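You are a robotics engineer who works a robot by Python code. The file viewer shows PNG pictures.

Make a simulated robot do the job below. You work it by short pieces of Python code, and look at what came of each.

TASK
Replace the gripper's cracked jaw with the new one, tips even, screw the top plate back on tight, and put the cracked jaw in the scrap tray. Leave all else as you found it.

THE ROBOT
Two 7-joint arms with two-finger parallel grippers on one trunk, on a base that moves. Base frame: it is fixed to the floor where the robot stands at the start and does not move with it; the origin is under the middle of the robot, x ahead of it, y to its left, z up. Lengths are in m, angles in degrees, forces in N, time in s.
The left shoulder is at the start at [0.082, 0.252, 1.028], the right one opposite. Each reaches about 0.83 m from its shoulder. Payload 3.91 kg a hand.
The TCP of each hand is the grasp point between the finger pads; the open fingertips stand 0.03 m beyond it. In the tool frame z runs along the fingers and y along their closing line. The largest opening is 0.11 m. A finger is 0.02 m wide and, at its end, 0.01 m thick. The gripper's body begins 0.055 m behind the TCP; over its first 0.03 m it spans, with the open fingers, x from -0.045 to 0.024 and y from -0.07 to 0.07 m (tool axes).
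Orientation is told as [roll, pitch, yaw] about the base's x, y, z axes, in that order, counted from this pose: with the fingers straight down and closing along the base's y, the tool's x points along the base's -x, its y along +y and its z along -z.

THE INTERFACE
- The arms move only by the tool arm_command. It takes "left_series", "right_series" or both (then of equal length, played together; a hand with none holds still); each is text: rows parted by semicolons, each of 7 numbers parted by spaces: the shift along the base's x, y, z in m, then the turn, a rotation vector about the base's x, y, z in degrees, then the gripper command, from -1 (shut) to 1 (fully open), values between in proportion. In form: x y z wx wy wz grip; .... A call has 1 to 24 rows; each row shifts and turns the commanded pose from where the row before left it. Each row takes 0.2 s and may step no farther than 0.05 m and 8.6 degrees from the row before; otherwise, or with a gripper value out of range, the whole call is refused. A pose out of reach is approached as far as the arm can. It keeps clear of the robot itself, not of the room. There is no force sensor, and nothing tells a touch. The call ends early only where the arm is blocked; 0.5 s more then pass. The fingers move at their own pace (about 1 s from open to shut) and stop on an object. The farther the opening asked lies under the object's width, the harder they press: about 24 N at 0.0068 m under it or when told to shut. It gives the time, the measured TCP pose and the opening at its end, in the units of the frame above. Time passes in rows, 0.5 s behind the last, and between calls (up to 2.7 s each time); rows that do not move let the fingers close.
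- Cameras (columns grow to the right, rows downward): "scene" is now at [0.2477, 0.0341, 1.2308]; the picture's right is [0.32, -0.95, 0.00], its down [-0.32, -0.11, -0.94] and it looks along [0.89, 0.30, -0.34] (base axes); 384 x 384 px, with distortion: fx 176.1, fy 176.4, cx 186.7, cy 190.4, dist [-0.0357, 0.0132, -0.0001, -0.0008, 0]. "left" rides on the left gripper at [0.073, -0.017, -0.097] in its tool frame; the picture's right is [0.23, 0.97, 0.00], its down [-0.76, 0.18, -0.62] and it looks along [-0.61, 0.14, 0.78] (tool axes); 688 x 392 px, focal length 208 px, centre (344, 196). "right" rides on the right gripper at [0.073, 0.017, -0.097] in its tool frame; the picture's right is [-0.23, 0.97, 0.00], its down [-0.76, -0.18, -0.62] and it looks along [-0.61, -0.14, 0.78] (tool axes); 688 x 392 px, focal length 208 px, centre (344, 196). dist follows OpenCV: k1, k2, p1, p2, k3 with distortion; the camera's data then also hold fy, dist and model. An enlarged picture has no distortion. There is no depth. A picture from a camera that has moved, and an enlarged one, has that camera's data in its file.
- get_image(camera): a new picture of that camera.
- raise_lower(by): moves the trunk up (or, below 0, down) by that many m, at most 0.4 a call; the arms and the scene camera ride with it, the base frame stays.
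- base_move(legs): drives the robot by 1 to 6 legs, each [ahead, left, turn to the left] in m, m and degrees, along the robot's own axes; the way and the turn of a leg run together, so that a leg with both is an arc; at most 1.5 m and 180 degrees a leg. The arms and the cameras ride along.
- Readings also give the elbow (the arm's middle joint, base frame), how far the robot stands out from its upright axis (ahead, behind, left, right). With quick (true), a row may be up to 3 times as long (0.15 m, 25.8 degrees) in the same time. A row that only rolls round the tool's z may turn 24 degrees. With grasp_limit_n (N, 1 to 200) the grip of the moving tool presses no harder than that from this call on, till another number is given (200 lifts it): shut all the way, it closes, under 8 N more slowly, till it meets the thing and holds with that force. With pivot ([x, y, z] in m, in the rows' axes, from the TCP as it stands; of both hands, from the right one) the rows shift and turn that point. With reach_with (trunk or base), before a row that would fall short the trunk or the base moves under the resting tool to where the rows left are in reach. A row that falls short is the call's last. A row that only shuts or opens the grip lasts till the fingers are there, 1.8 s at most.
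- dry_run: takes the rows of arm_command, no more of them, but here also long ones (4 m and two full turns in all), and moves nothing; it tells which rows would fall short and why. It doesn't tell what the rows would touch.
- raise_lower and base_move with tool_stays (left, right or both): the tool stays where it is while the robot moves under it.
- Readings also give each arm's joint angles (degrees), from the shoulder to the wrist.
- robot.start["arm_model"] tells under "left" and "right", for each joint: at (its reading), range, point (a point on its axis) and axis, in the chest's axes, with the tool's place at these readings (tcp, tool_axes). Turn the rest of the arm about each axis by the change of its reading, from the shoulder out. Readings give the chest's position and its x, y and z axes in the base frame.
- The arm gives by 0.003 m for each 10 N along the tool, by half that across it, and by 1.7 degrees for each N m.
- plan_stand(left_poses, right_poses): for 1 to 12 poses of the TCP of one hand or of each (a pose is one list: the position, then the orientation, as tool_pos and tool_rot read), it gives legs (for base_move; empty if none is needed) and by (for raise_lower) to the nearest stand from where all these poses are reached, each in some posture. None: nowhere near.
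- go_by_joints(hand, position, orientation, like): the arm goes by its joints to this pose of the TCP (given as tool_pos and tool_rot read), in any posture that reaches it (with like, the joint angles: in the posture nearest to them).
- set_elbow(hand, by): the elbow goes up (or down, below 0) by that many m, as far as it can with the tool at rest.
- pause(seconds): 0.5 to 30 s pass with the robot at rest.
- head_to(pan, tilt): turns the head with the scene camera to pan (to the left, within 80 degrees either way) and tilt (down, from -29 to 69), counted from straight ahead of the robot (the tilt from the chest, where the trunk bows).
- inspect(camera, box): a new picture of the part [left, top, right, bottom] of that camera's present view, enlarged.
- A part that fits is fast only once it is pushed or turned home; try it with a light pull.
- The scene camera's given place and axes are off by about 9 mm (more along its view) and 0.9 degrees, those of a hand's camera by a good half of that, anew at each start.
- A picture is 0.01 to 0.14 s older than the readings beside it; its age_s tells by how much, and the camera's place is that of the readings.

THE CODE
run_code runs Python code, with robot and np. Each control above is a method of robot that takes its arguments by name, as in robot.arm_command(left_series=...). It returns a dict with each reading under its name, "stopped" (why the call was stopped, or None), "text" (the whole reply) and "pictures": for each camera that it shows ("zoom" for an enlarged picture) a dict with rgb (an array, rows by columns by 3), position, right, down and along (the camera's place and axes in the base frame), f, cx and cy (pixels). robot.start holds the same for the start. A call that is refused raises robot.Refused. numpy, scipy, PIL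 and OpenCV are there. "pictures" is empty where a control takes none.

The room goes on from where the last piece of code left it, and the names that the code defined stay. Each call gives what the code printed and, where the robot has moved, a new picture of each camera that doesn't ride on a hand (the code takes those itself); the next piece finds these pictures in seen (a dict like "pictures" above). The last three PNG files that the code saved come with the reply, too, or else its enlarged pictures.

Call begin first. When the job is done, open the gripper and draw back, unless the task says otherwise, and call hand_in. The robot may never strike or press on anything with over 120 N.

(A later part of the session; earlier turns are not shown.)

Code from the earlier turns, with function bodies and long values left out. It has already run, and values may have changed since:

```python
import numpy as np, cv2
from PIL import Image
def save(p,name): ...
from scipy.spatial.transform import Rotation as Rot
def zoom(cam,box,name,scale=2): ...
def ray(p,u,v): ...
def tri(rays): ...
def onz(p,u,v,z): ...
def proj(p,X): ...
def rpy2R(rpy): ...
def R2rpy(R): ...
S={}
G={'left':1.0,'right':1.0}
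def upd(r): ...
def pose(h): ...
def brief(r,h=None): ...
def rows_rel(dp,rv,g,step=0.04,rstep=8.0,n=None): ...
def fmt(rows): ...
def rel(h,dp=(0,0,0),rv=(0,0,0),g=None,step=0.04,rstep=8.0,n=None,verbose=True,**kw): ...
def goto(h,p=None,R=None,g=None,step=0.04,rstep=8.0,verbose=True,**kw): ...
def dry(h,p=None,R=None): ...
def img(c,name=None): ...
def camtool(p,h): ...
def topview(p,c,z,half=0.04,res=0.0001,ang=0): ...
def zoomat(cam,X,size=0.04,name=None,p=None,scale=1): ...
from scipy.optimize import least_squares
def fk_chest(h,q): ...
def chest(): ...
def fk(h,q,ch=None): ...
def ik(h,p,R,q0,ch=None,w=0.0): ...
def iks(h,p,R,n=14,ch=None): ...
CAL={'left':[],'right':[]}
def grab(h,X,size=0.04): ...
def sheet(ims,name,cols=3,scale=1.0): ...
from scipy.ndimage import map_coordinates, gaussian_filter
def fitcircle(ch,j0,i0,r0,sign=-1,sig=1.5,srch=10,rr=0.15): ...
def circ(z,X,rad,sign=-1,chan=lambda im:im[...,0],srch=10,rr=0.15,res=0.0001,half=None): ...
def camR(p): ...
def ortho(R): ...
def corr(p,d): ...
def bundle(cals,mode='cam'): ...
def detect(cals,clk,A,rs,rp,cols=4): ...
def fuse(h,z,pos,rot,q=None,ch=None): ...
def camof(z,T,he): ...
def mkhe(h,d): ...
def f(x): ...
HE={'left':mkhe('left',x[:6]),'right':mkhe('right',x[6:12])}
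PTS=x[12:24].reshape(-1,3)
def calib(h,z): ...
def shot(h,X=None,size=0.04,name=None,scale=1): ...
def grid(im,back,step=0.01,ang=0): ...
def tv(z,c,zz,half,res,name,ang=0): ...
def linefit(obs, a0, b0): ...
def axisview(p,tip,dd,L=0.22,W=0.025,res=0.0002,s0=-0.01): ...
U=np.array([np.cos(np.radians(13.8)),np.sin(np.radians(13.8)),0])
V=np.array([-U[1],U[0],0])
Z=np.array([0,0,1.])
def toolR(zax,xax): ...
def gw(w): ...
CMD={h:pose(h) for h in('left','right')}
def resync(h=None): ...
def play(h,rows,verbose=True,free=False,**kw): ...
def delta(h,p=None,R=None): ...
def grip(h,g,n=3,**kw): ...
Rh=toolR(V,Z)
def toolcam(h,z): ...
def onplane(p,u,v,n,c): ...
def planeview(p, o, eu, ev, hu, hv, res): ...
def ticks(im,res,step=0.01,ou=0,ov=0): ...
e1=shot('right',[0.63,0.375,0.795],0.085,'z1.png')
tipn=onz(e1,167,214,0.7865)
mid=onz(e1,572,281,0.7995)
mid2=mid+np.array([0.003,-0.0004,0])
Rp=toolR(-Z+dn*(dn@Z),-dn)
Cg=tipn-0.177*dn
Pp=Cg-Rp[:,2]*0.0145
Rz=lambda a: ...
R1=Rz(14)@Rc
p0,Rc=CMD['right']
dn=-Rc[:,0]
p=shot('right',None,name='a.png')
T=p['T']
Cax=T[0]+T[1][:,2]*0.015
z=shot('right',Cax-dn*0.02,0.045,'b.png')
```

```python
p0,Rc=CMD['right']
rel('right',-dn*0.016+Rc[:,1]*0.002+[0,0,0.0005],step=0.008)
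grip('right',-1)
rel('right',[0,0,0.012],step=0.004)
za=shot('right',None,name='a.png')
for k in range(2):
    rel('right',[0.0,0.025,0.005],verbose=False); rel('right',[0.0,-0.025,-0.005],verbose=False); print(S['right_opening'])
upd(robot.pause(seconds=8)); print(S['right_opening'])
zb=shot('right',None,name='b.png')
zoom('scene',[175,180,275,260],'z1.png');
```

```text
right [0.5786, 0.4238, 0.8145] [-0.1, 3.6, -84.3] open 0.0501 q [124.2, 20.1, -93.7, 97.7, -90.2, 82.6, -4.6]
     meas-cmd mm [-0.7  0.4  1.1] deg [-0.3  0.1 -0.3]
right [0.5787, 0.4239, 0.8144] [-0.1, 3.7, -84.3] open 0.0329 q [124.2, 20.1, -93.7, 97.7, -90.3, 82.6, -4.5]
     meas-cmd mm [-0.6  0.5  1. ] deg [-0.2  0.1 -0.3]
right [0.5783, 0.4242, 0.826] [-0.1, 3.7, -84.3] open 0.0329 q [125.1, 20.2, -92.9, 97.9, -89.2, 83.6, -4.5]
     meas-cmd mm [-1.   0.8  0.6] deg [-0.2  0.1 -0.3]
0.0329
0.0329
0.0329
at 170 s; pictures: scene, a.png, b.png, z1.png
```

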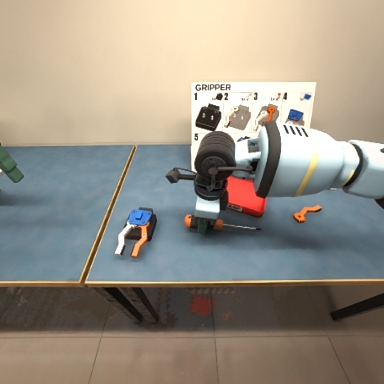

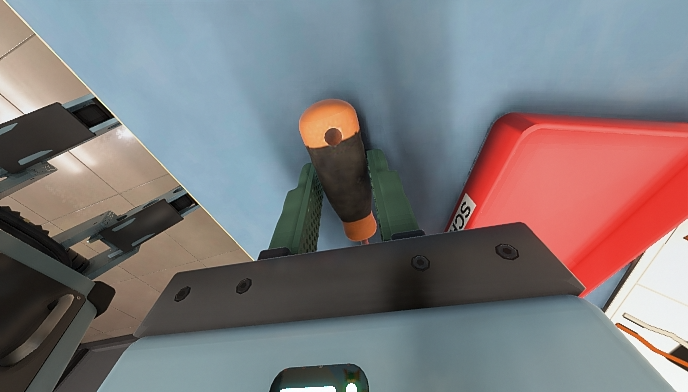

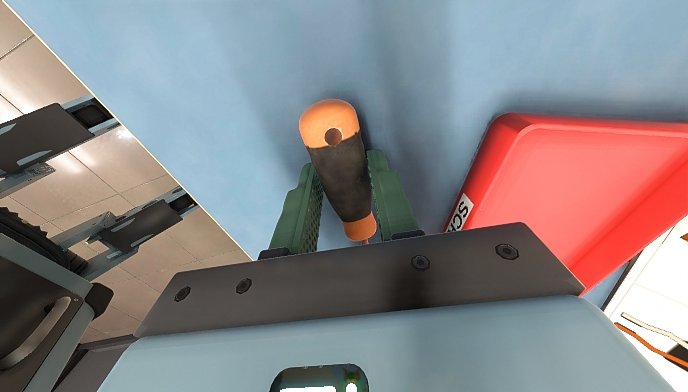

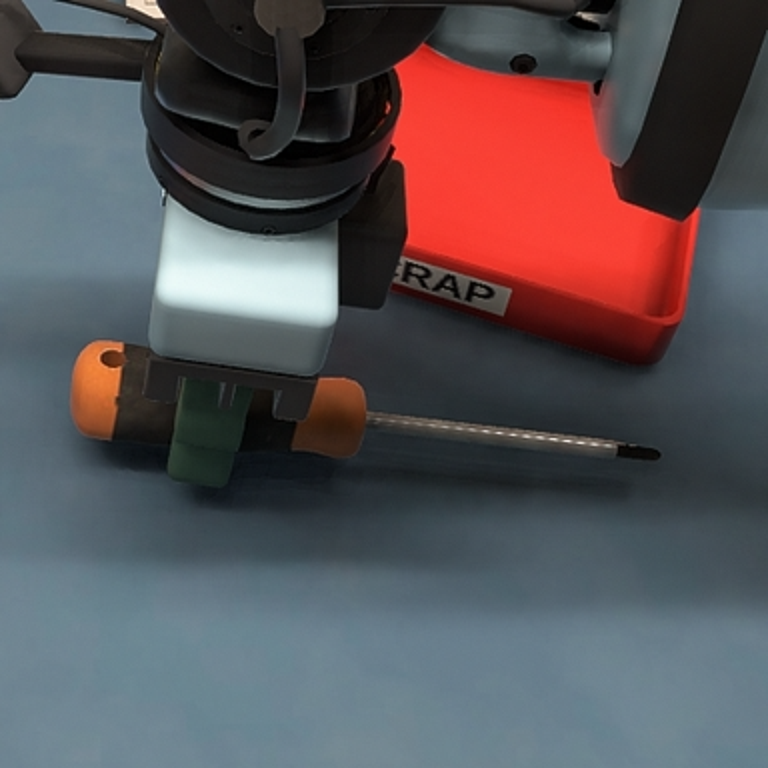

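```python
rel('right',[0,0,0.055],step=0.01)
Ph=np.array([0.56,0.44,0.975])
print(dry('right',Ph,Rh))
r=goto('right',Ph,Rh,step=0.01,rstep=3.8); print(S['right_elbow'])
resync('left')
goto('left',[0.53,0.62,1.0],[0,0,-76],free=True)
L1=shot('left',None,name='a.png')
```

```text
right [0.579, 0.4239, 0.8815] [0.0, 3.8, -84.3] open 0.0329 q [128.9, 20.1, -89.2, 97.2, -84.8, 88.0, -4.9]
     meas-cmd mm [-0.3  0.5  1.1] deg [-0.1 -0.  -0.3]
every row is in reach
right [0.5599, 0.4403, 0.9759] [-70.6, 89.6, -147.0] open 0.0329 q [86.6, 37.7, -50.9, 111.2, -55.3, 37.5, -51.9]
     meas-cmd mm [-0.1  0.3  0.9] deg [-0.2  0.3 -0.2]
[0.4915, -0.0135, 0.8749]
left [0.5321, 0.6165, 1.0006] [-0.2, 0.1, -75.9] open 0.1103 q [140.4, 36.3, -82.9, 99.6, 106.1, -104.1, -23.4]
     meas-cmd mm [ 2.1 -3.5  0.6] deg [0.  0.2 0.1]
at 179 s; pictures: scene, a.png
```

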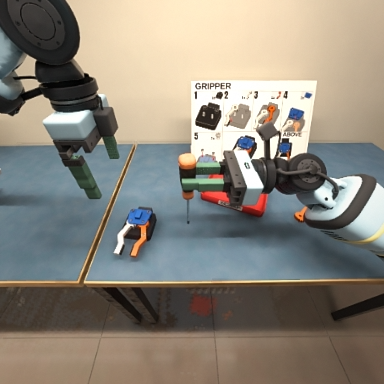

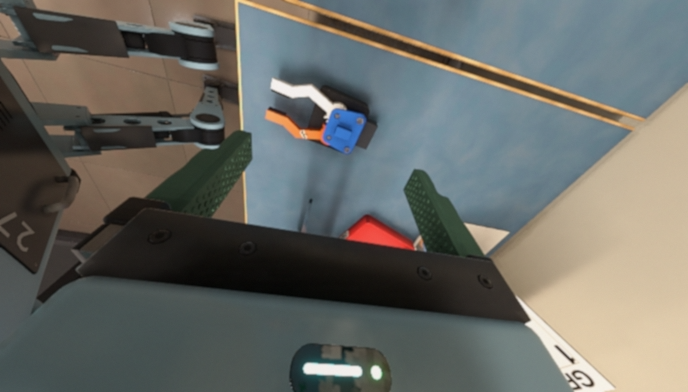

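```python
Cg=Ph+V*0.014
def viewpose(X,yaw,dist,pitch):
    R=rpy2R([0,pitch,yaw]); hd=np.array([np.cos(np.radians(yaw)),np.sin(np.radians(yaw)),0])
    return np.array(X)-hd*dist,R
P,R=viewpose(Cg+[0,0,-0.01],-125,0.11,-50); print(dry('left',P,R))
P,R=viewpose(Cg+[0,0,-0.01],-50,0.11,-50); print(dry('left',P,R))
goto('left',P,R,free=True)
L1=shot('left',Cg-Z*0.06,0.13,'a.png')
```

```text
every row is in reach
every row is in reach
left [0.4865, 0.5359, 0.9655] [-0.2, -50.2, -49.7] open 0.1103 q [124.2, 58.0, -75.9, 135.7, 85.3, -51.3, 19.0]
     meas-cmd mm [ 0.5 -2.   0.5] deg [-0.2 -0.   0.1]
at 181 s; pictures: scene, a.png
```

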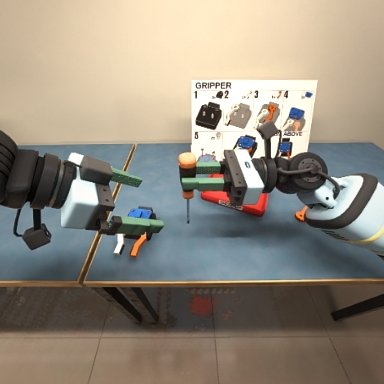

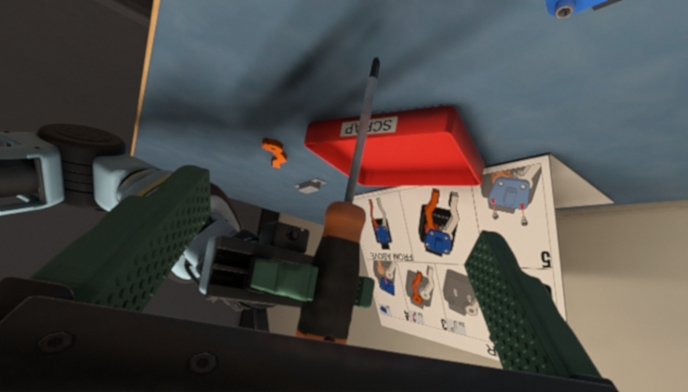

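```python
def strip(p,tip,dd,s0,s1,W=0.012,res=0.0001):
    mid=tip-dd*(s0+s1)/2; e=np.cross(dd,mid-p['position']); e/=np.linalg.norm(e)
    ss=np.arange(s0,s1,0.0003); ww=np.arange(-W,W,res); Sg,Wg=np.meshgrid(ss,ww)
    X=tip-Sg[...,None]*dd+Wg[...,None]*e; d=X-p['position']; zz=d@p['along']
    u=p['cx']+p['f']*(d@p['right'])/zz; v=p['cy']+p['f']*(d@p['down'])/zz
    return cv2.remap(p['rgb'],u.astype(np.float32),v.astype(np.float32),cv2.INTER_CUBIC).astype(float),ww,mid,e
def center(p,tip,dd,s0,s1,dia,W=None,tol=0.12):
    W=W or dia/2+0.008
    im,ww,mid,e=strip(p,tip,dd,s0,s1,W)
    pr=gaussian_filter(im,(2,2,0)); g=np.linalg.norm(np.gradient(pr,axis=0),axis=2).mean(1); g=np.sqrt(g)
    best=(-1,)
    for n in range(int(dia*(1-tol)/1e-4),int(dia*(1+tol)/1e-4)+1):
        sc=g[:-n]*g[n:]; k=sc.argmax()
        if sc[k]>best[0]: best=(sc[k],(ww[k]+ww[k+n])/2,n*1e-4)
    return mid+e*best[1],best[1],best[2]
tipg=Cg-Z*0.155
L1a=shot('left',tipg+Z*0.05,0.065)
L1b=shot('left',tipg+Z*0.15,0.065)
P,R=viewpose(Cg+[0,0,-0.01],-88,0.125,-50); goto('left',P,R,free=True)
P,R=viewpose(Cg+[0,0,-0.01],-125,0.11,-50); goto('left',P,R,free=True)
L2a=shot('left',tipg+Z*0.05,0.065); L2b=shot('left',tipg+Z*0.15,0.065)
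sheet([axisview(p,tipg,-Z) for p in (L1a,L1b,L2a,L2b)],'s.png',1)
obs=[]
for p in (L1a,L2a):
    for s0 in (0.02,0.04,0.06,0.08):
        X,w,d=center(p,tipg,-Z,s0,s0+0.008,0.006); print(s0,round(w*1e3,2),round(d*1e3,2)); obs.append((p,*proj(p,X)))
a,b,res=linefit(obs,tipg,tipg+Z*0.155); print(a,b,res)
```

```text
left [0.5513, 0.5783, 0.9665] [0.0, -50.0, -88.5] open 0.1103 q [118.2, 46.8, -69.9, 98.6, 126.5, -73.5, -51.5]
     meas-cmd mm [-1.  -0.2  1.5] deg [-0.  -0.  -0.5]
left [0.6188, 0.5436, 0.9648] [-0.3, -50.3, -124.8] open 0.1103 q [121.7, 15.1, -70.4, 50.4, 128.0, -109.9, -89.4]
     meas-cmd mm [-1.  -0.1 -0.2] deg [-0.1  0.3 -0. ]
0.02 -4.2 6.0
0.04 -4.65 6.7
0.06 -3.9 5.8
0.08 -3.75 6.3
0.02 0.8 6.0
0.04 1.15 6.3
0.06 1.4 6.4
0.08 -4.55 6.3
[0.5562 0.4608 0.82  ] [0.5643 0.4501 0.975 ] [ 0.2436 -0.4059  0.1347  0.079  -1.265   0.6328  2.4434 -1.8263]
at 184 s; pictures: scene, s.png
```

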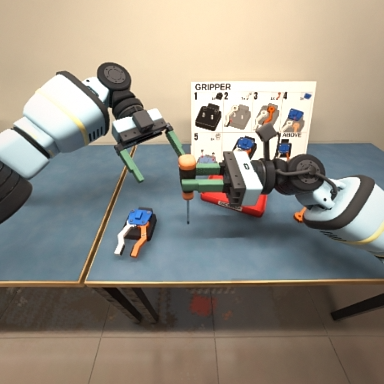

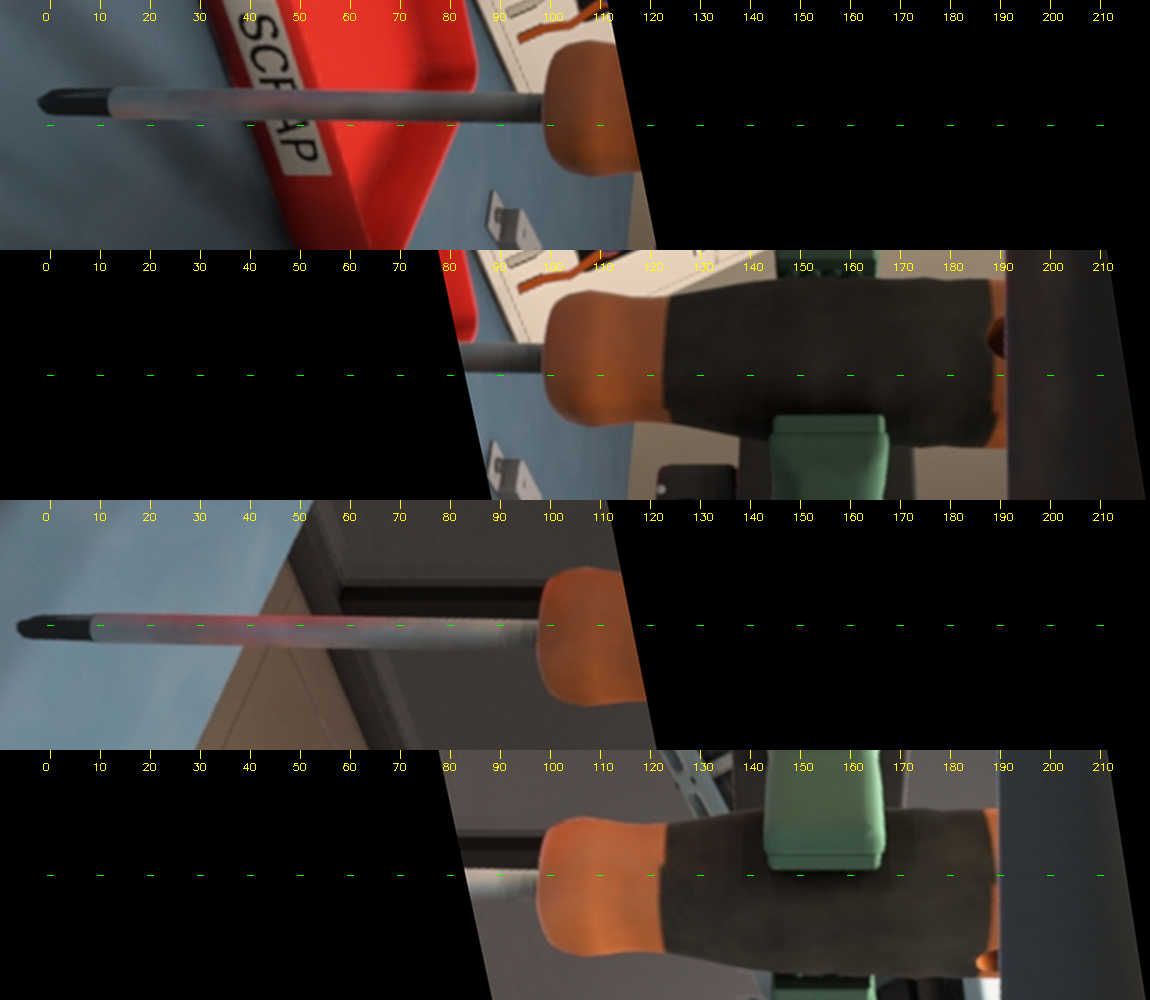

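```python
obs=[]
for p,lst in ((L1a,[(0.018,0.006),(0.06,0.006),(0.088,0.006),(0.104,0.027)]),(L1b,[(0.104,0.027),(0.176,0.033)]),(L2a,[(0.018,0.006),(0.04,0.006),(0.06,0.006),(0.104,0.027)]),(L2b,[(0.104,0.027),(0.176,0.033)])):
    for s0,dia in lst:
        X,w,d=center(p,tipg,-Z,s0,s0+0.008,dia); print(s0,round(w*1e3,2),round(d*1e3,2)); obs.append((p,*proj(p,X)))
a,b,res=linefit(obs,tipg,tipg+Z*0.155); print(a,b,res)
dn=(a-b)/np.linalg.norm(a-b); print(dn, 'in right tool', pose('right')[1].T@(b-pose('right')[0]), pose('right')[1].T@dn)
sheet([axisview(p,a,dn) for p in (L1a,L1b,L2a,L2b)],'s.png',1)
```

```text
0.018 -4.15 5.9
0.06 -3.9 5.8
0.088 -3.45 5.9
0.104 -3.45 26.7
0.104 -3.35 26.7
0.176 -2.45 33.5
0.018 0.75 5.9
0.04 1.15 6.3
0.06 1.4 6.4
0.104 2.2 27.4
0.104 2.25 27.5
0.176 3.7 33.6
[0.559  0.4577 0.82  ] [0.556  0.4584 0.975 ] [ 0.1113 -0.0951  0.0477 -0.1244 -0.0258  0.0865  0.0599  0.0515 -0.0676 -0.0845 -0.0353  0.0757]
[ 0.0193 -0.0044 -0.9998] in right tool [-0.0009  0.0003  0.0182] [-0.9997  0.0254 -0.0048]
at 184 s; pictures: s.png
```

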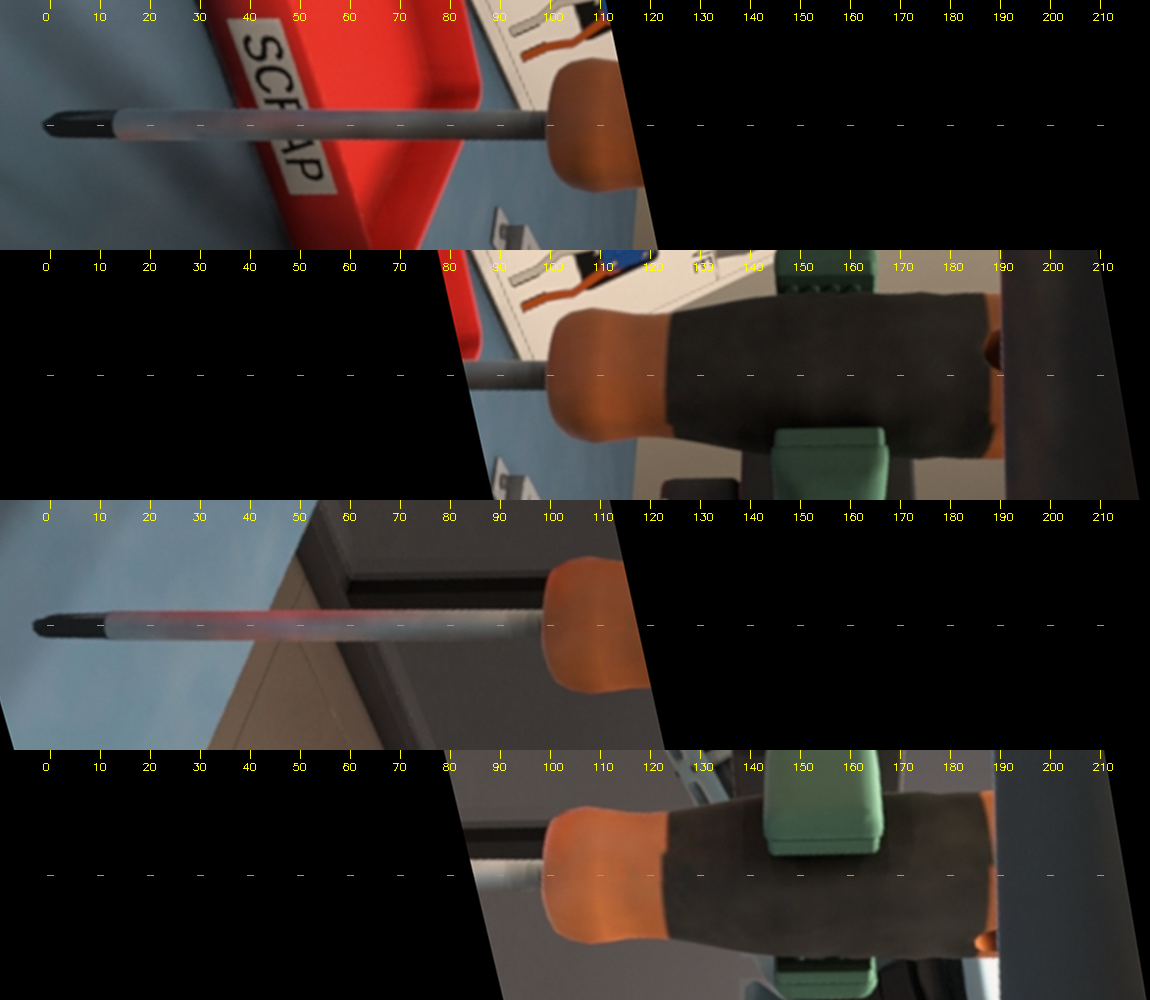

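```python
AX=(a.copy(),dn.copy()); Rl=toolR(dn,-U); Pl=b.copy()
goto('left',[0.57,0.60,1.04],[0,-10,-60],free=True,g=gw(0.052))
goto('left',[0.54,0.55,1.09],Rl,free=True)
print(dry('left',Pl-dn*0.1,Rl))
goto('left',Pl-dn*0.10,Rl,free=True,step=0.02)
goto('left',Pl-dn*0.088,Rl,free=True,step=0.02)
z=shot('left',Pl-dn*0.04,0.04,'a.png'); z2=shot('right',None,name='b.png')
zoom('scene',[140,100,260,220],'z1.png');
```

```text
left [0.571, 0.5997, 1.039] [-0.1, -10.1, -59.8] open 0.0517 q [145.4, 33.7, -85.6, 90.6, 110.7, -95.8, -12.8]
     meas-cmd mm [ 1.  -0.3 -1. ] deg [-0.1  0.   0.2]
left [0.5408, 0.5491, 1.0901] [-0.2, -0.9, 13.9] open 0.0517 q [159.2, 23.7, -94.5, 87.2, 120.9, -100.4, 65.6]
     meas-cmd mm [ 0.8 -0.9  0.1] deg [0.3 0.2 0.1]
every row is in reach
left [0.5559, 0.459, 1.0752] [-0.6, -1.0, 13.8] open 0.0517 q [156.9, 10.9, -93.4, 80.9, 120.8, -96.9, 71.3]
     meas-cmd mm [1.8 0.2 0.2] deg [-0.1 -0.  -0. ]
left [0.553, 0.4582, 1.0629] [-0.6, -1.0, 13.8] open 0.0517 q [157.1, 11.4, -94.9, 82.7, 121.1, -95.0, 71.7]
     meas-cmd mm [-1.3 -0.6 -0.1] deg [-0.1 -0.  -0. ]
at 191 s; pictures: scene, a.png, b.png, z1.png
```

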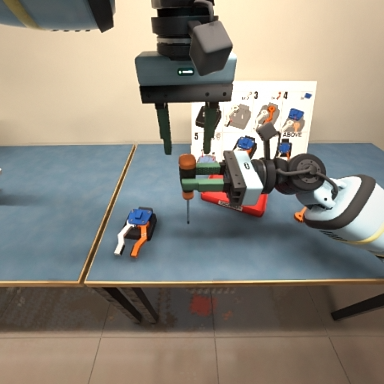

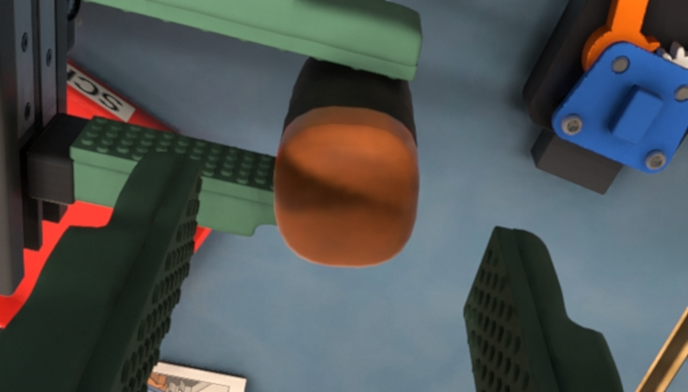

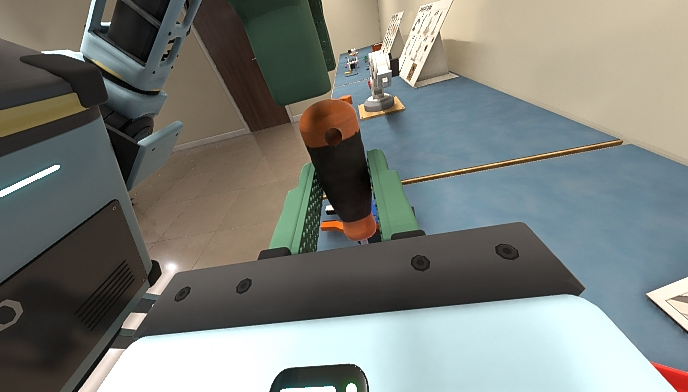

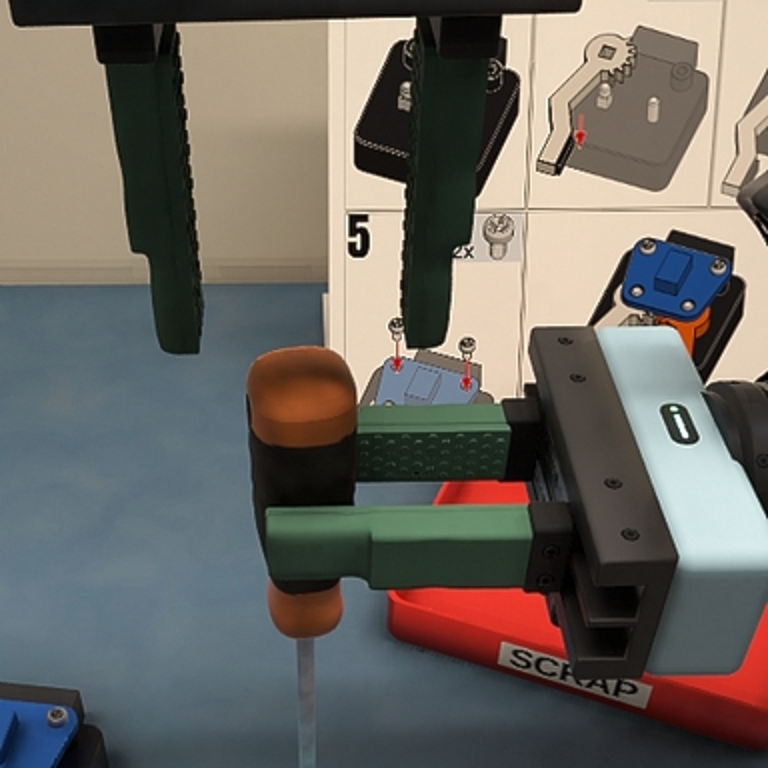

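```python
goto('left',Pl-dn*0.04,Rl,free=True,step=0.012)
goto('left',Pl-dn*0.01,Rl,free=True,step=0.01)
goto('left',Pl,Rl,free=True,step=0.005)
def intool(h,p):
    q=dict(p); t,R=p['T'] ; return toolcam(h,p)
z=toolcam('left',shot('left',Pl+dn*0.07,0.11))
tipT=np.array([0,0,0.157]); ez=np.array([0,0,1.])
for s0,dia in [(0.018,0.006),(0.04,0.006),(0.06,0.006),(0.108,0.027)]:
    X,w,d=center(z,tipT,ez,s0,s0+0.008,dia); print(s0,round(w*1e3,2),round(d*1e3,2))
Image.fromarray(axisview(z,tipT,ez)).save('s.png')
z2=shot('right',Pl-dn*0.02,0.05,'b.png')
```

```text
left [0.5562, 0.4592, 1.0151] [-0.5, -1.0, 13.8] open 0.0517 q [153.0, 12.6, -96.4, 87.8, 117.3, -90.5, 74.1]
     meas-cmd mm [1.  0.7 0.1] deg [ 0.  0. -0.]
left [0.5561, 0.4575, 0.9854] [-0.6, -1.0, 13.8] open 0.0517 q [151.1, 12.9, -98.8, 90.6, 115.5, -86.7, 75.3]
     meas-cmd mm [ 0.3 -0.9  0.4] deg [-0.1 -0.  -0. ]
left [0.5544, 0.4589, 0.9729] [-0.6, -1.0, 13.8] open 0.0517 q [150.2, 13.2, -99.3, 91.6, 114.6, -85.8, 75.8]
     meas-cmd mm [-1.6  0.5 -2.1] deg [-0.1 -0.  -0. ]
0.018 -0.6 5.6
0.04 -0.75 5.9
0.06 -0.65 5.9
0.108 -8.6 25.2
at 195 s; pictures: scene, s.png, b.png
```

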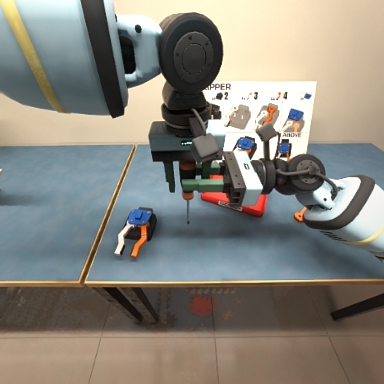

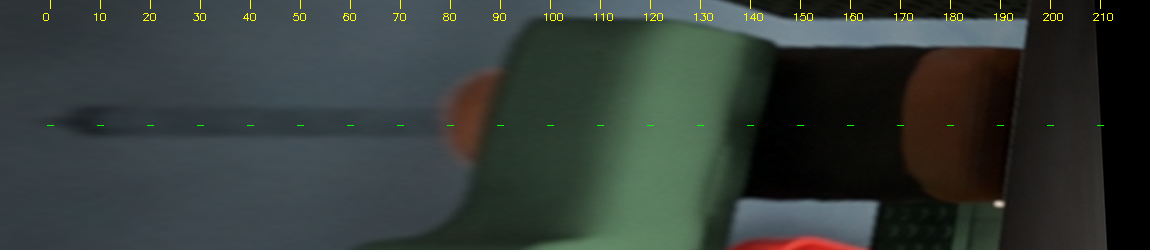

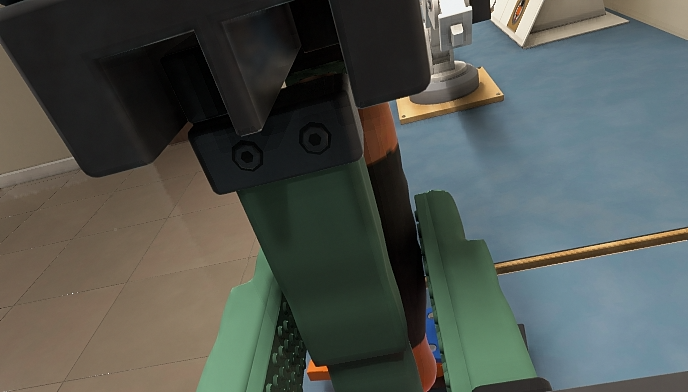

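```python
grip('left',-1)
grip('right',gw(0.04)); grip('right',gw(0.055))
rel('right',-V*0.07,step=0.012)
upd(robot.pause(seconds=2)); print(S['left_opening'])
z=toolcam('left',shot('left',Pl+dn*0.07,0.11))
for s0,dia in [(0.018,0.006),(0.04,0.006),(0.06,0.006),(0.108,0.027)]:
    X,w,d=center(z,tipT,ez,s0,s0+0.008,dia); print(s0,round(w*1e3,2),round(d*1e3,2))
Image.fromarray(axisview(z,tipT,ez)).save('s.png')
zoom('scene',[140,110,260,230],'z1.png');
```

```text
left [0.5544, 0.459, 0.9729] [-0.6, -1.0, 13.8] open 0.029 q [150.2, 13.2, -99.3, 91.5, 114.6, -85.8, 75.8]
     meas-cmd mm [-1.1  0.5 -1.5] deg [-0.1 -0.  -0. ]
right [0.5602, 0.4404, 0.9759] [-62.6, 89.6, -138.9] open 0.04 q [86.3, 37.4, -50.6, 111.1, -55.7, 37.8, -51.8]
     meas-cmd mm [0.2 0.4 0.9] deg [-0.3  0.3 -0.1]
right [0.5602, 0.4405, 0.9759] [-63.2, 89.6, -139.7] open 0.0548 q [86.3, 37.4, -50.6, 111.1, -55.7, 37.8, -51.8]
     meas-cmd mm [0.2 0.5 0.9] deg [-0.3  0.3 -0.3]
right [0.5777, 0.3719, 0.9753] [-61.4, 89.5, -137.8] open 0.0548 q [80.4, 45.1, -41.9, 111.6, -47.6, 45.8, -57.8]
     meas-cmd mm [ 1.  -0.1  0.3] deg [-0.3  0.4 -0.2]
0.029
0.018 -0.2 5.4
0.04 -0.3 5.6
0.06 -0.35 5.7
0.108 1.75 27.3
at 202 s; pictures: scene, s.png, z1.png
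```

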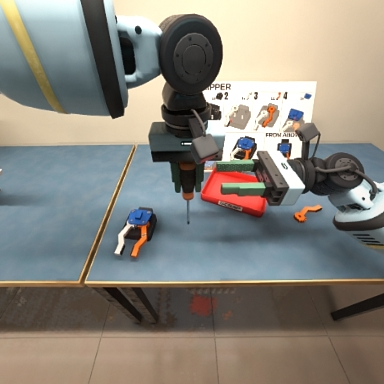

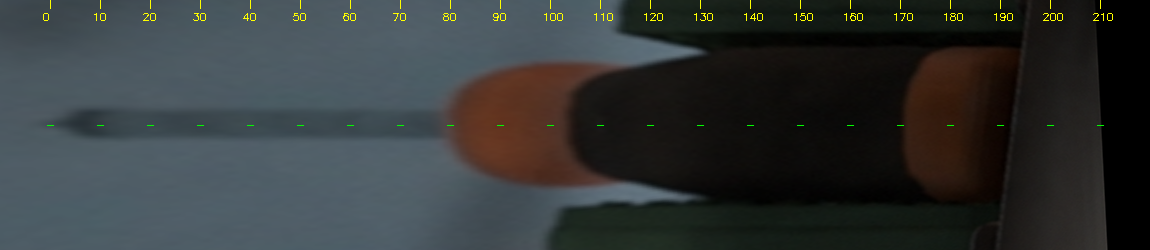

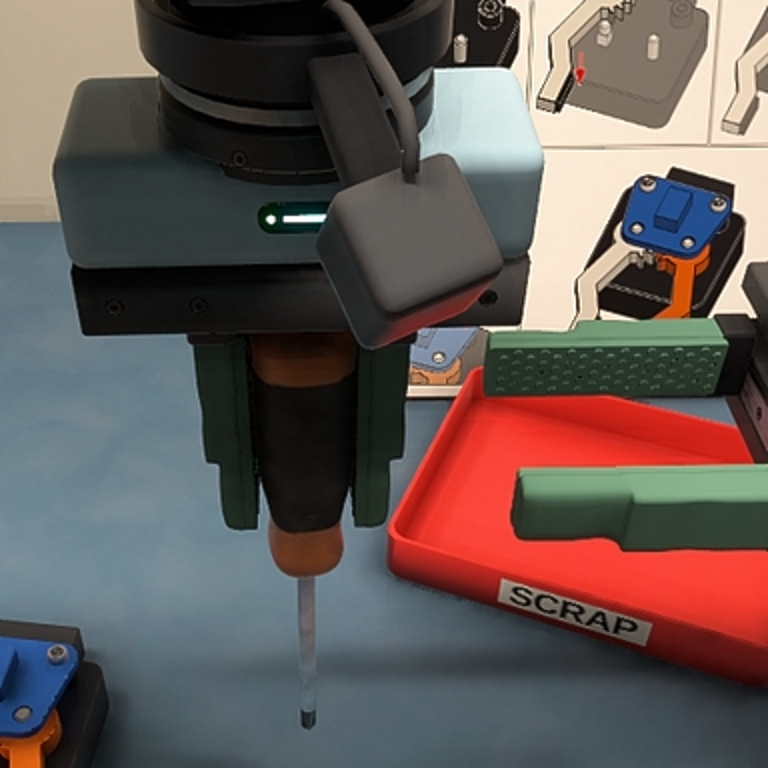

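```python
SL,SR,PL,PR=PTS
goto('left',[0.56,0.46,1.03],[0,0,14],step=0.015,free=True)
goto('left',[SR[0],SR[1],1.02],[0,0,14],step=0.02,free=True)
Wp=np.array([0.575,0.49,0.87])
for yaw in (60,80,100):
    print(yaw,ik('right',Wp,[0,-40,yaw],S['right_joint angles'],w=1)); print(dry('right',Wp,[0,-40,yaw]))
iks('right',Wp,[0,-40,80],8);
```

```text
left [0.5609, 0.4605, 1.0323] [0.0, 0.1, 13.8] open 0.029 q [154.0, 11.4, -96.5, 84.0, 119.2, -92.8, 71.9]
     meas-cmd mm [0.9 0.5 2.3] deg [-0.   0.1 -0.2]
left [0.5698, 0.5698, 1.0186] [0.0, 0.1, 13.8] open 0.029 q [152.5, 25.4, -98.5, 88.4, 115.4, -94.6, 62.3]
     meas-cmd mm [ 0.2  0.2 -1.4] deg [-0.   0.1 -0.2]
60 (array([ 124.2059,   24.597 ,  -91.9736,  114.1951, -121.2315,   60.5145, -128.149 ]), np.float64(0.0018895960673673388))
every row is in reach
80 (array([ 124.6468,   27.5646,  -92.4375,  109.3448, -103.3793,   49.5174, -159.5859]), np.float64(0.006885621872575482))
every row is in reach
100 (array([ 143.1794,   23.919 , -115.3101,  109.7278,  -90.0246,   27.5432, -172.    ]), np.float64(32.02523267757272))
right hand would fall short: row 5, 6 (row 5: joint 7 at its end (1 is at the shoulder); short by 0.008 m and 9.0 degrees; another posture of the arm reaches the last pose; with reach_with the robot looks for a place from which the rows are in reach)
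[ 167.    5. -144.  109.   23.    3.  107.] margin 3.0 elbow [0.4793 0.1649 1.2341]
[ 125.   28.  -92.  109. -103.   50. -160.] margin 12.0 elbow [0.5527 0.0613 1.0278]
[ 85.  13. -45. 109.  55. -89.   2.] margin 26.0 elbow [0.4966 0.1253 0.8362]
at 204 s; pictures: scene
```

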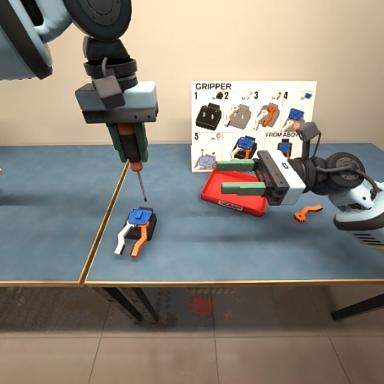

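```python
goto('right',[0.58,0.33,0.97],[0,0,14],g=1,free=True)
goto('right',[0.535,0.46,0.92],[0,-40,70],free=True)
goto('right',[0.545,0.50,0.875],[0,-40,70],free=True,step=0.02)
TIP=np.array([0,0,0.157])
def tipw():
    p,R=pose('left'); return p+R@TIP
views=[]
for yaw in (14,-31,-76,-166,104):
    p0,Rc=CMD['left']; cur=R2rpy(Rc)[2]
    d=yaw-cur
    if yaw==-166: d=-90
    if yaw==104: d=270
    rel('left',rv=[0,0,d],rstep=20,free=True)
    zl=shot('left',tipw(),0.035)
    zr=shot('right',tipw()+Z*0.01,0.02); zr2=shot('right',tipw()+Z*0.06,0.07)
    views.append((zl,zr,zr2))
sheet([v[1]['rgb'] for v in views],'s.png',2,0.8)
shot('right',None,name='a.png');
```

```text
right [0.5803, 0.3311, 0.9702] [0.2, 0.2, 13.8] open 0.11 q [136.7, 32.3, -82.5, 104.3, -75.8, 100.8, -106.1]
     meas-cmd mm [0.3 1.1 0.2] deg [ 0.1  0.2 -0.2]
right [0.5357, 0.4598, 0.9192] [0.3, -39.9, 69.8] open 0.11 q [122.4, 30.5, -80.9, 122.8, -111.4, 65.6, -140.0]
     meas-cmd mm [ 0.7 -0.2 -0.8] deg [-0.   0.3 -0. ]
right [0.5453, 0.5006, 0.876] [0.3, -39.8, 69.8] open 0.11 q [118.1, 23.9, -84.7, 115.7, -118.3, 62.8, -139.9]
     meas-cmd mm [0.3 0.6 1. ] deg [-0.1  0.3 -0. ]
left [0.5695, 0.5701, 1.0188] [-0.1, 0.0, 13.8] open 0.029 q [153.0, 25.4, -99.3, 88.5, 115.7, -94.2, 62.2]
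     meas-cmd mm [-0.1  0.5 -0.8] deg [-0.1 -0.1 -0.2]
left [0.5688, 0.5702, 1.0187] [0.0, -0.1, -31.0] open 0.029 q [148.3, 25.8, -93.0, 88.6, 111.7, -97.9, 19.2]
     meas-cmd mm [-0.8  0.4 -0.6] deg [-0.  -0.1  0. ]
left [0.5689, 0.5704, 1.0188] [0.0, -0.2, -75.8] open 0.029 q [145.6, 25.8, -89.1, 88.5, 109.5, -100.4, -24.9]
     meas-cmd mm [-0.5  0.5 -0.4] deg [-0.2 -0.1  0.2]
left [0.5693, 0.5703, 1.0184] [0.1, -0.1, -166.0] open 0.029 q [142.0, 25.6, -84.4, 88.5, 106.4, -103.4, -113.9]
     meas-cmd mm [ 0.1  0.3 -0.6] deg [-0.1  0.  -0.1]
left [0.5702, 0.5693, 1.0197] [0.0, 0.0, 103.9] open 0.029 q [157.4, 24.2, -105.8, 88.3, 119.9, -90.2, 150.2]
     meas-cmd mm [ 1.  -0.8  0.8] deg [-0.1 -0.  -0.1]
at 220 s; pictures: scene, s.png, a.png
```

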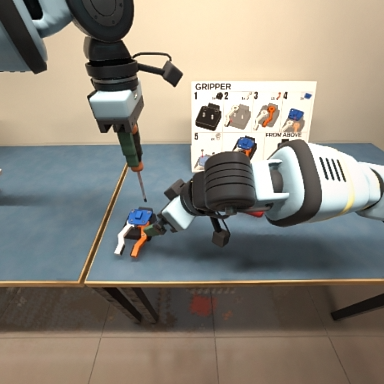

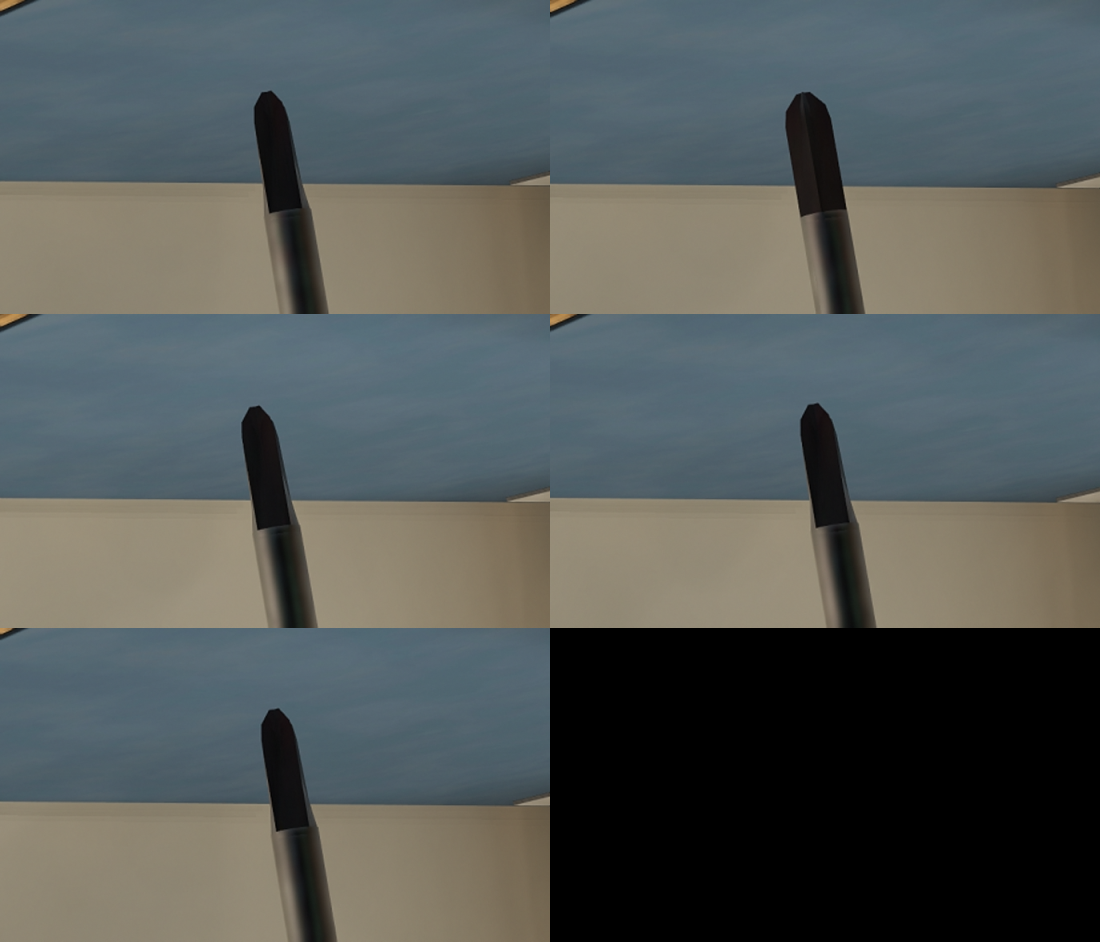

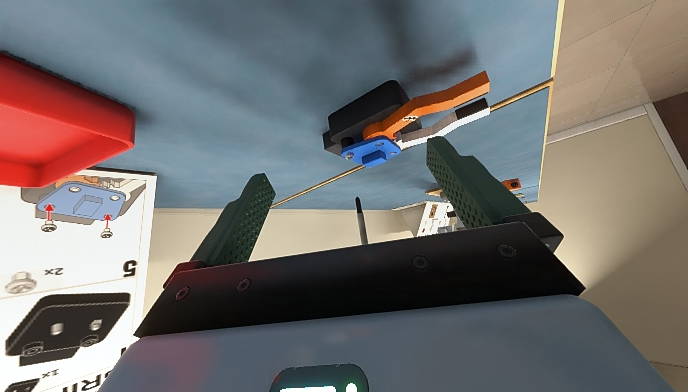

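```python
def sideview(p,X,hu=0.012,hv=0.012,res=0.00005,gain=1.0,step=0.002,gam=1.0):
    d=np.array(X)-p['position']; d[2]=0; d/=np.linalg.norm(d); eu=np.cross(d,Z)
    im=planeview(p,X,eu,-Z,hu,hv,res); im=(255*np.clip(im/255.*gain,0,1)**gam).astype(np.uint8)
    return ticks(im,res,step),eu
obs=[]; ims=[]
for zl,zr,zr2 in views:
    p,R=zl['T']; tp=p+R@TIP
    q=dict(zr); 
    def totool(c):
        q=dict(c); q['position']=R.T@(c['position']-p); q['right'],q['down'],q['along']=[R.T@c[k] for k in('right','down','along')]; return q
    row=[]
    for c,s0 in ((zr,0.017),(zr2,0.03)):
        cc=totool(c); X,w,d=center(cc,TIP,ez,s0,s0+0.008,0.006,W=0.006); row.append((round(w*1e3,2),round(d*1e3,2))); obs.append((cc,*proj(cc,X)))
    print(row)
    ims.append(sideview(zr,tp+Z*0.008,0.006,0.012,0.00004,1.5,gam=0.55)[0])
print(np.degrees(np.arctan2(*(zr['position']-tp)[[1,0]])))
def f(x):
    out=[]
    for c,u,v in obs:
        o,r=ray(c,u,v); a=np.array([x[0],x[1],0.157]); dd=a/np.linalg.norm(a); n=np.cross(r,dd); out.append((o-a)@n/np.linalg.norm(n)*1000-x[2]*1000)
    return out
s=least_squares(f,np.zeros(3),x_scale=0.001); print(s.x*1000,s.fun)
sheet(ims,'s.png',5,0.8)
ims=[]
for k in (0,1,7,9):
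    c=CAL['right'][k]; q=camof(c['z'],c['T'],HE['right'])
    for X in (SL,SR):
        P,r,s_,v=circ(q,X,0.0029,sign=1,srch=8,rr=0.03)
        im=topview(q,P,X[2],0.005,0.00003)[0]; ims.append((255*np.clip(im/255.*1.5,0,1)).astype(np.uint8))
sheet(ims,'t.png',4,0.9)
```

```text
[(np.float64(-0.3), 6.0), (np.float64(-0.15), 5.9)]
[(np.float64(1.45), 6.1), (np.float64(1.55), 5.9)]
[(np.float64(1.0), 6.0), (np.float64(1.1), 6.0)]
[(np.float64(-0.15), 6.1), (np.float64(0.05), 5.9)]
[(np.float64(-1.35), 6.1), (np.float64(-1.15), 5.9)]
-114.91783137271257
[-1.0836  1.1861 -0.0057] [ 0.4022  0.242  -0.4028 -0.6032  0.3948  0.1622  0.0638 -0.1261 -0.0328 -0.1001]
at 220 s; pictures: s.png, t.png
```

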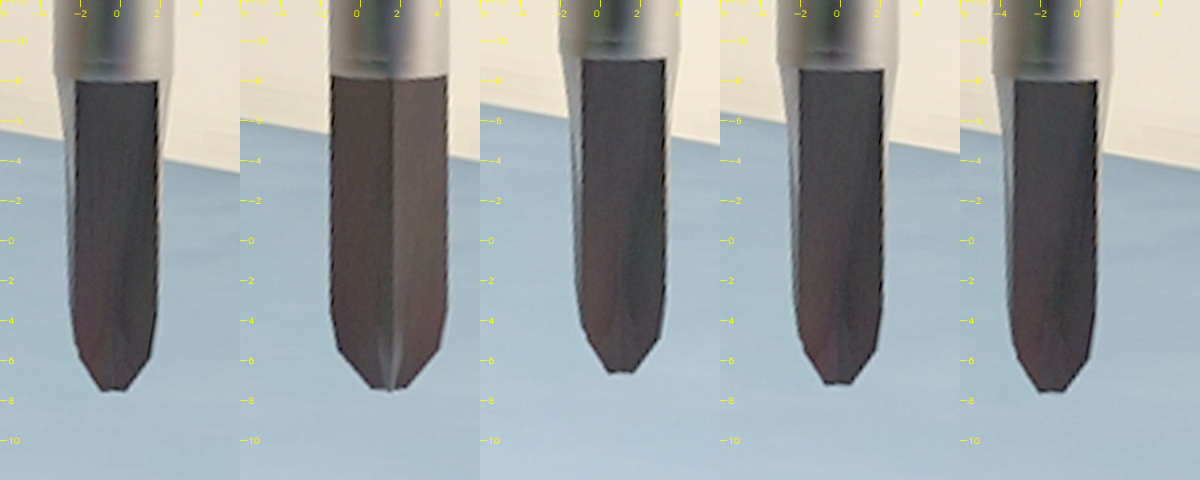

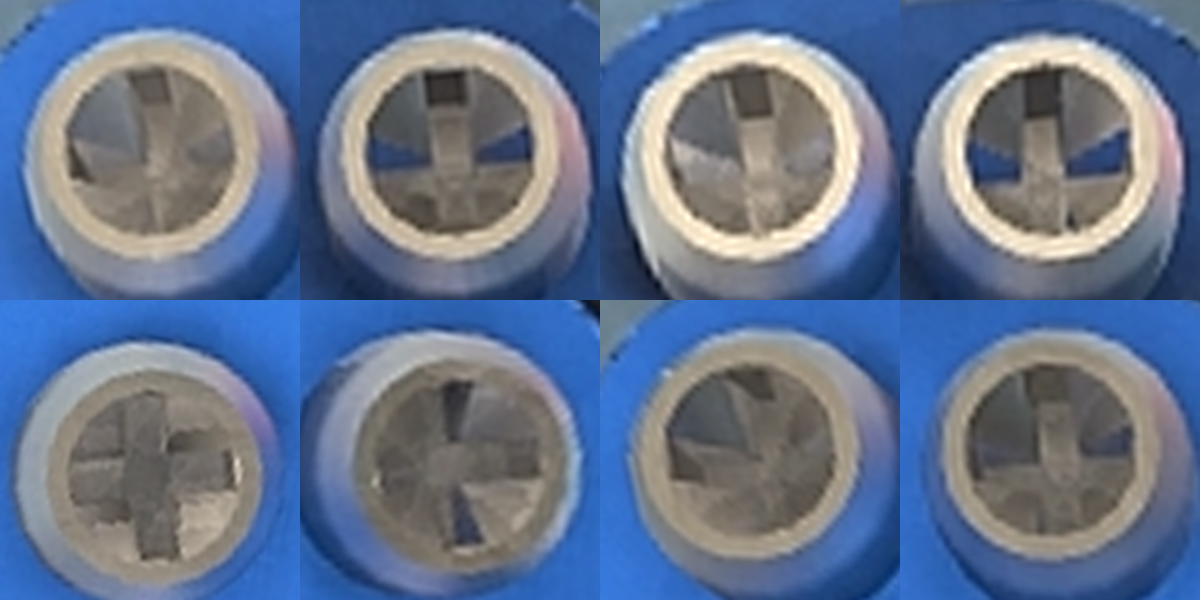

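```python
TIP=np.array([-0.001,0.001,0.1563])
YAW=[104.0]
def Rl_(yaw): return rpy2R([0,0,yaw])
def tipcmd():
    p,R=CMD['left']; return p+R@TIP
def tipgo(X,step=0.02,**kw):
    R=Rl_(YAW[0]); return goto('left',np.array(X)-R@TIP,R,step=step,**kw)
def roll(deg,dz=0.0,rstep=8.0,**kw):
    n=int(np.ceil(abs(deg)/rstep)); rows=[]; R=CMD['left'][1]
    for k in range(n):
        R2=Rz(deg/n)@R; d=R@TIP-R2@TIP; rows.append([d[0],d[1],d[2]+dz/n,0,0,deg/n,G['left']]); R=R2
    YAW[0]+=deg
    return play('left',rows,**kw)
def look(X,name='s.png',hv=0.012,zc=0.003):
    zr=shot('right',X,0.02); zl=shot('left',X,0.043)
    a,eu=sideview(zr,np.array(X)+Z*zc,0.014,hv,0.00005,1.3,gam=0.7)
    b,eu2=sideview(zl,np.array(X)+Z*zc,0.014,0.04,0.00005,1.3,gam=0.7)
    t=topview(zl,X,X[2],0.012,0.00005,YAW[0])[0]; t=(255*np.clip(t/255*1.3,0,1)**0.7).astype(np.uint8); t=ticks(t,0.00005,0.002)
    for im in(a,t): cv2.line(im,(im.shape[1]//2,25),(im.shape[1]//2,60),(0,255,0),1); cv2.line(im,(im.shape[1]//2,im.shape[0]-40),(im.shape[1]//2,im.shape[0]),(0,255,0),1)
    sheet([a,t],name,2)
    print('right-view +u',eu[:2],' left-view +u',np.array([np.sin(np.radians(YAW[0])),-np.cos(np.radians(YAW[0]))]),' tip meas',zl['T'][0]+zl['T'][1]@TIP,'cmd',tipcmd())
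    return zr,zl
rel('left',rv=[0,0,-289],rstep=20,free=True); YAW[0]=-185
tipgo(SR+Z*0.012,free=True); tipgo(SR+Z*0.003,step=0.005,free=True)
zr,zl=look(SR)
```

```text
left [0.5696, 0.5699, 1.0195] [-0.1, 0.0, 175.3] open 0.029 q [142.8, 25.5, -84.4, 88.4, 106.6, -103.7, -132.6]
     meas-cmd mm [0.1 0.  0.4] deg [ 0.1 -0.1  0.3]
left [0.5713, 0.5693, 0.9917] [0.2, 0.1, 174.9] open 0.029 q [139.5, 26.6, -85.7, 91.0, 104.4, -100.5, -132.5]
     meas-cmd mm [ 0.7 -1.2  0.6] deg [-0.2 -0.1 -0.1]
left [0.57, 0.5697, 0.9814] [0.1, -0.1, 175.0] open 0.029 q [138.6, 26.9, -86.0, 91.8, 103.6, -99.9, -132.1]
     meas-cmd mm [-0.6 -0.8 -0.7] deg [-0.1  0.1  0. ]
right-view +u [ 0.9086 -0.4178]  left-view +u [0.0872 0.9962]  tip meas [0.5684 0.5686 0.8251] cmd [0.5693 0.5693 0.8256]
at 225 s; pictures: scene, s.png
```

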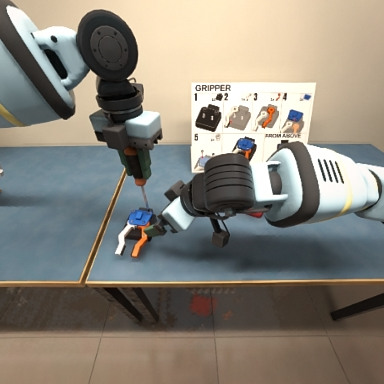

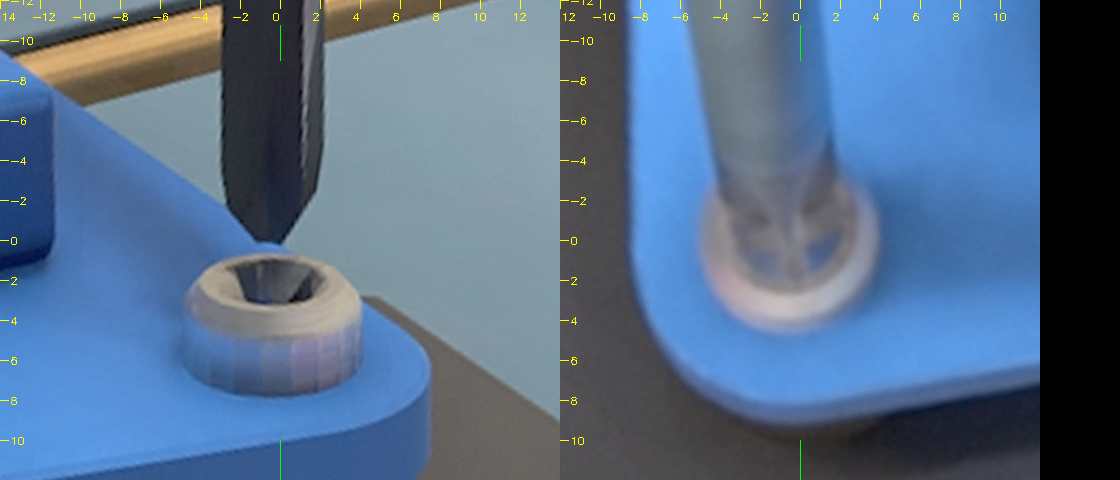

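```python
rel('left',[0,0,-0.004],step=0.002)
zr,zl=look(SR,'a.png')
rel('left',[0,0,-0.004],step=0.002)
zr,zl=look(SR,'b.png')
```

```text
left [0.5716, 0.5703, 0.9792] [0.1, -0.1, 175.0] open 0.029 q [138.3, 27.0, -86.1, 92.0, 103.3, -99.7, -132.0]
     meas-cmd mm [1.2 0.1 1.3] deg [-0.1  0.1  0. ]
right-view +u [ 0.9084 -0.4181]  left-view +u [0.0872 0.9962]  tip meas [0.57   0.568  0.8226] cmd [0.5693 0.5693 0.8216]
left [0.5706, 0.5698, 0.9764] [0.1, 0.0, 175.0] open 0.029 q [138.0, 27.1, -86.1, 92.3, 103.0, -99.5, -131.9]
     meas-cmd mm [ 0.2 -0.4  2.5] deg [-0.1 -0.  -0. ]
right-view +u [ 0.908  -0.4191]  left-view +u [0.0872 0.9962]  tip meas [0.5695 0.5686 0.8201] cmd [0.5693 0.5693 0.8176]
at 226 s; pictures: scene, a.png, b.png
```

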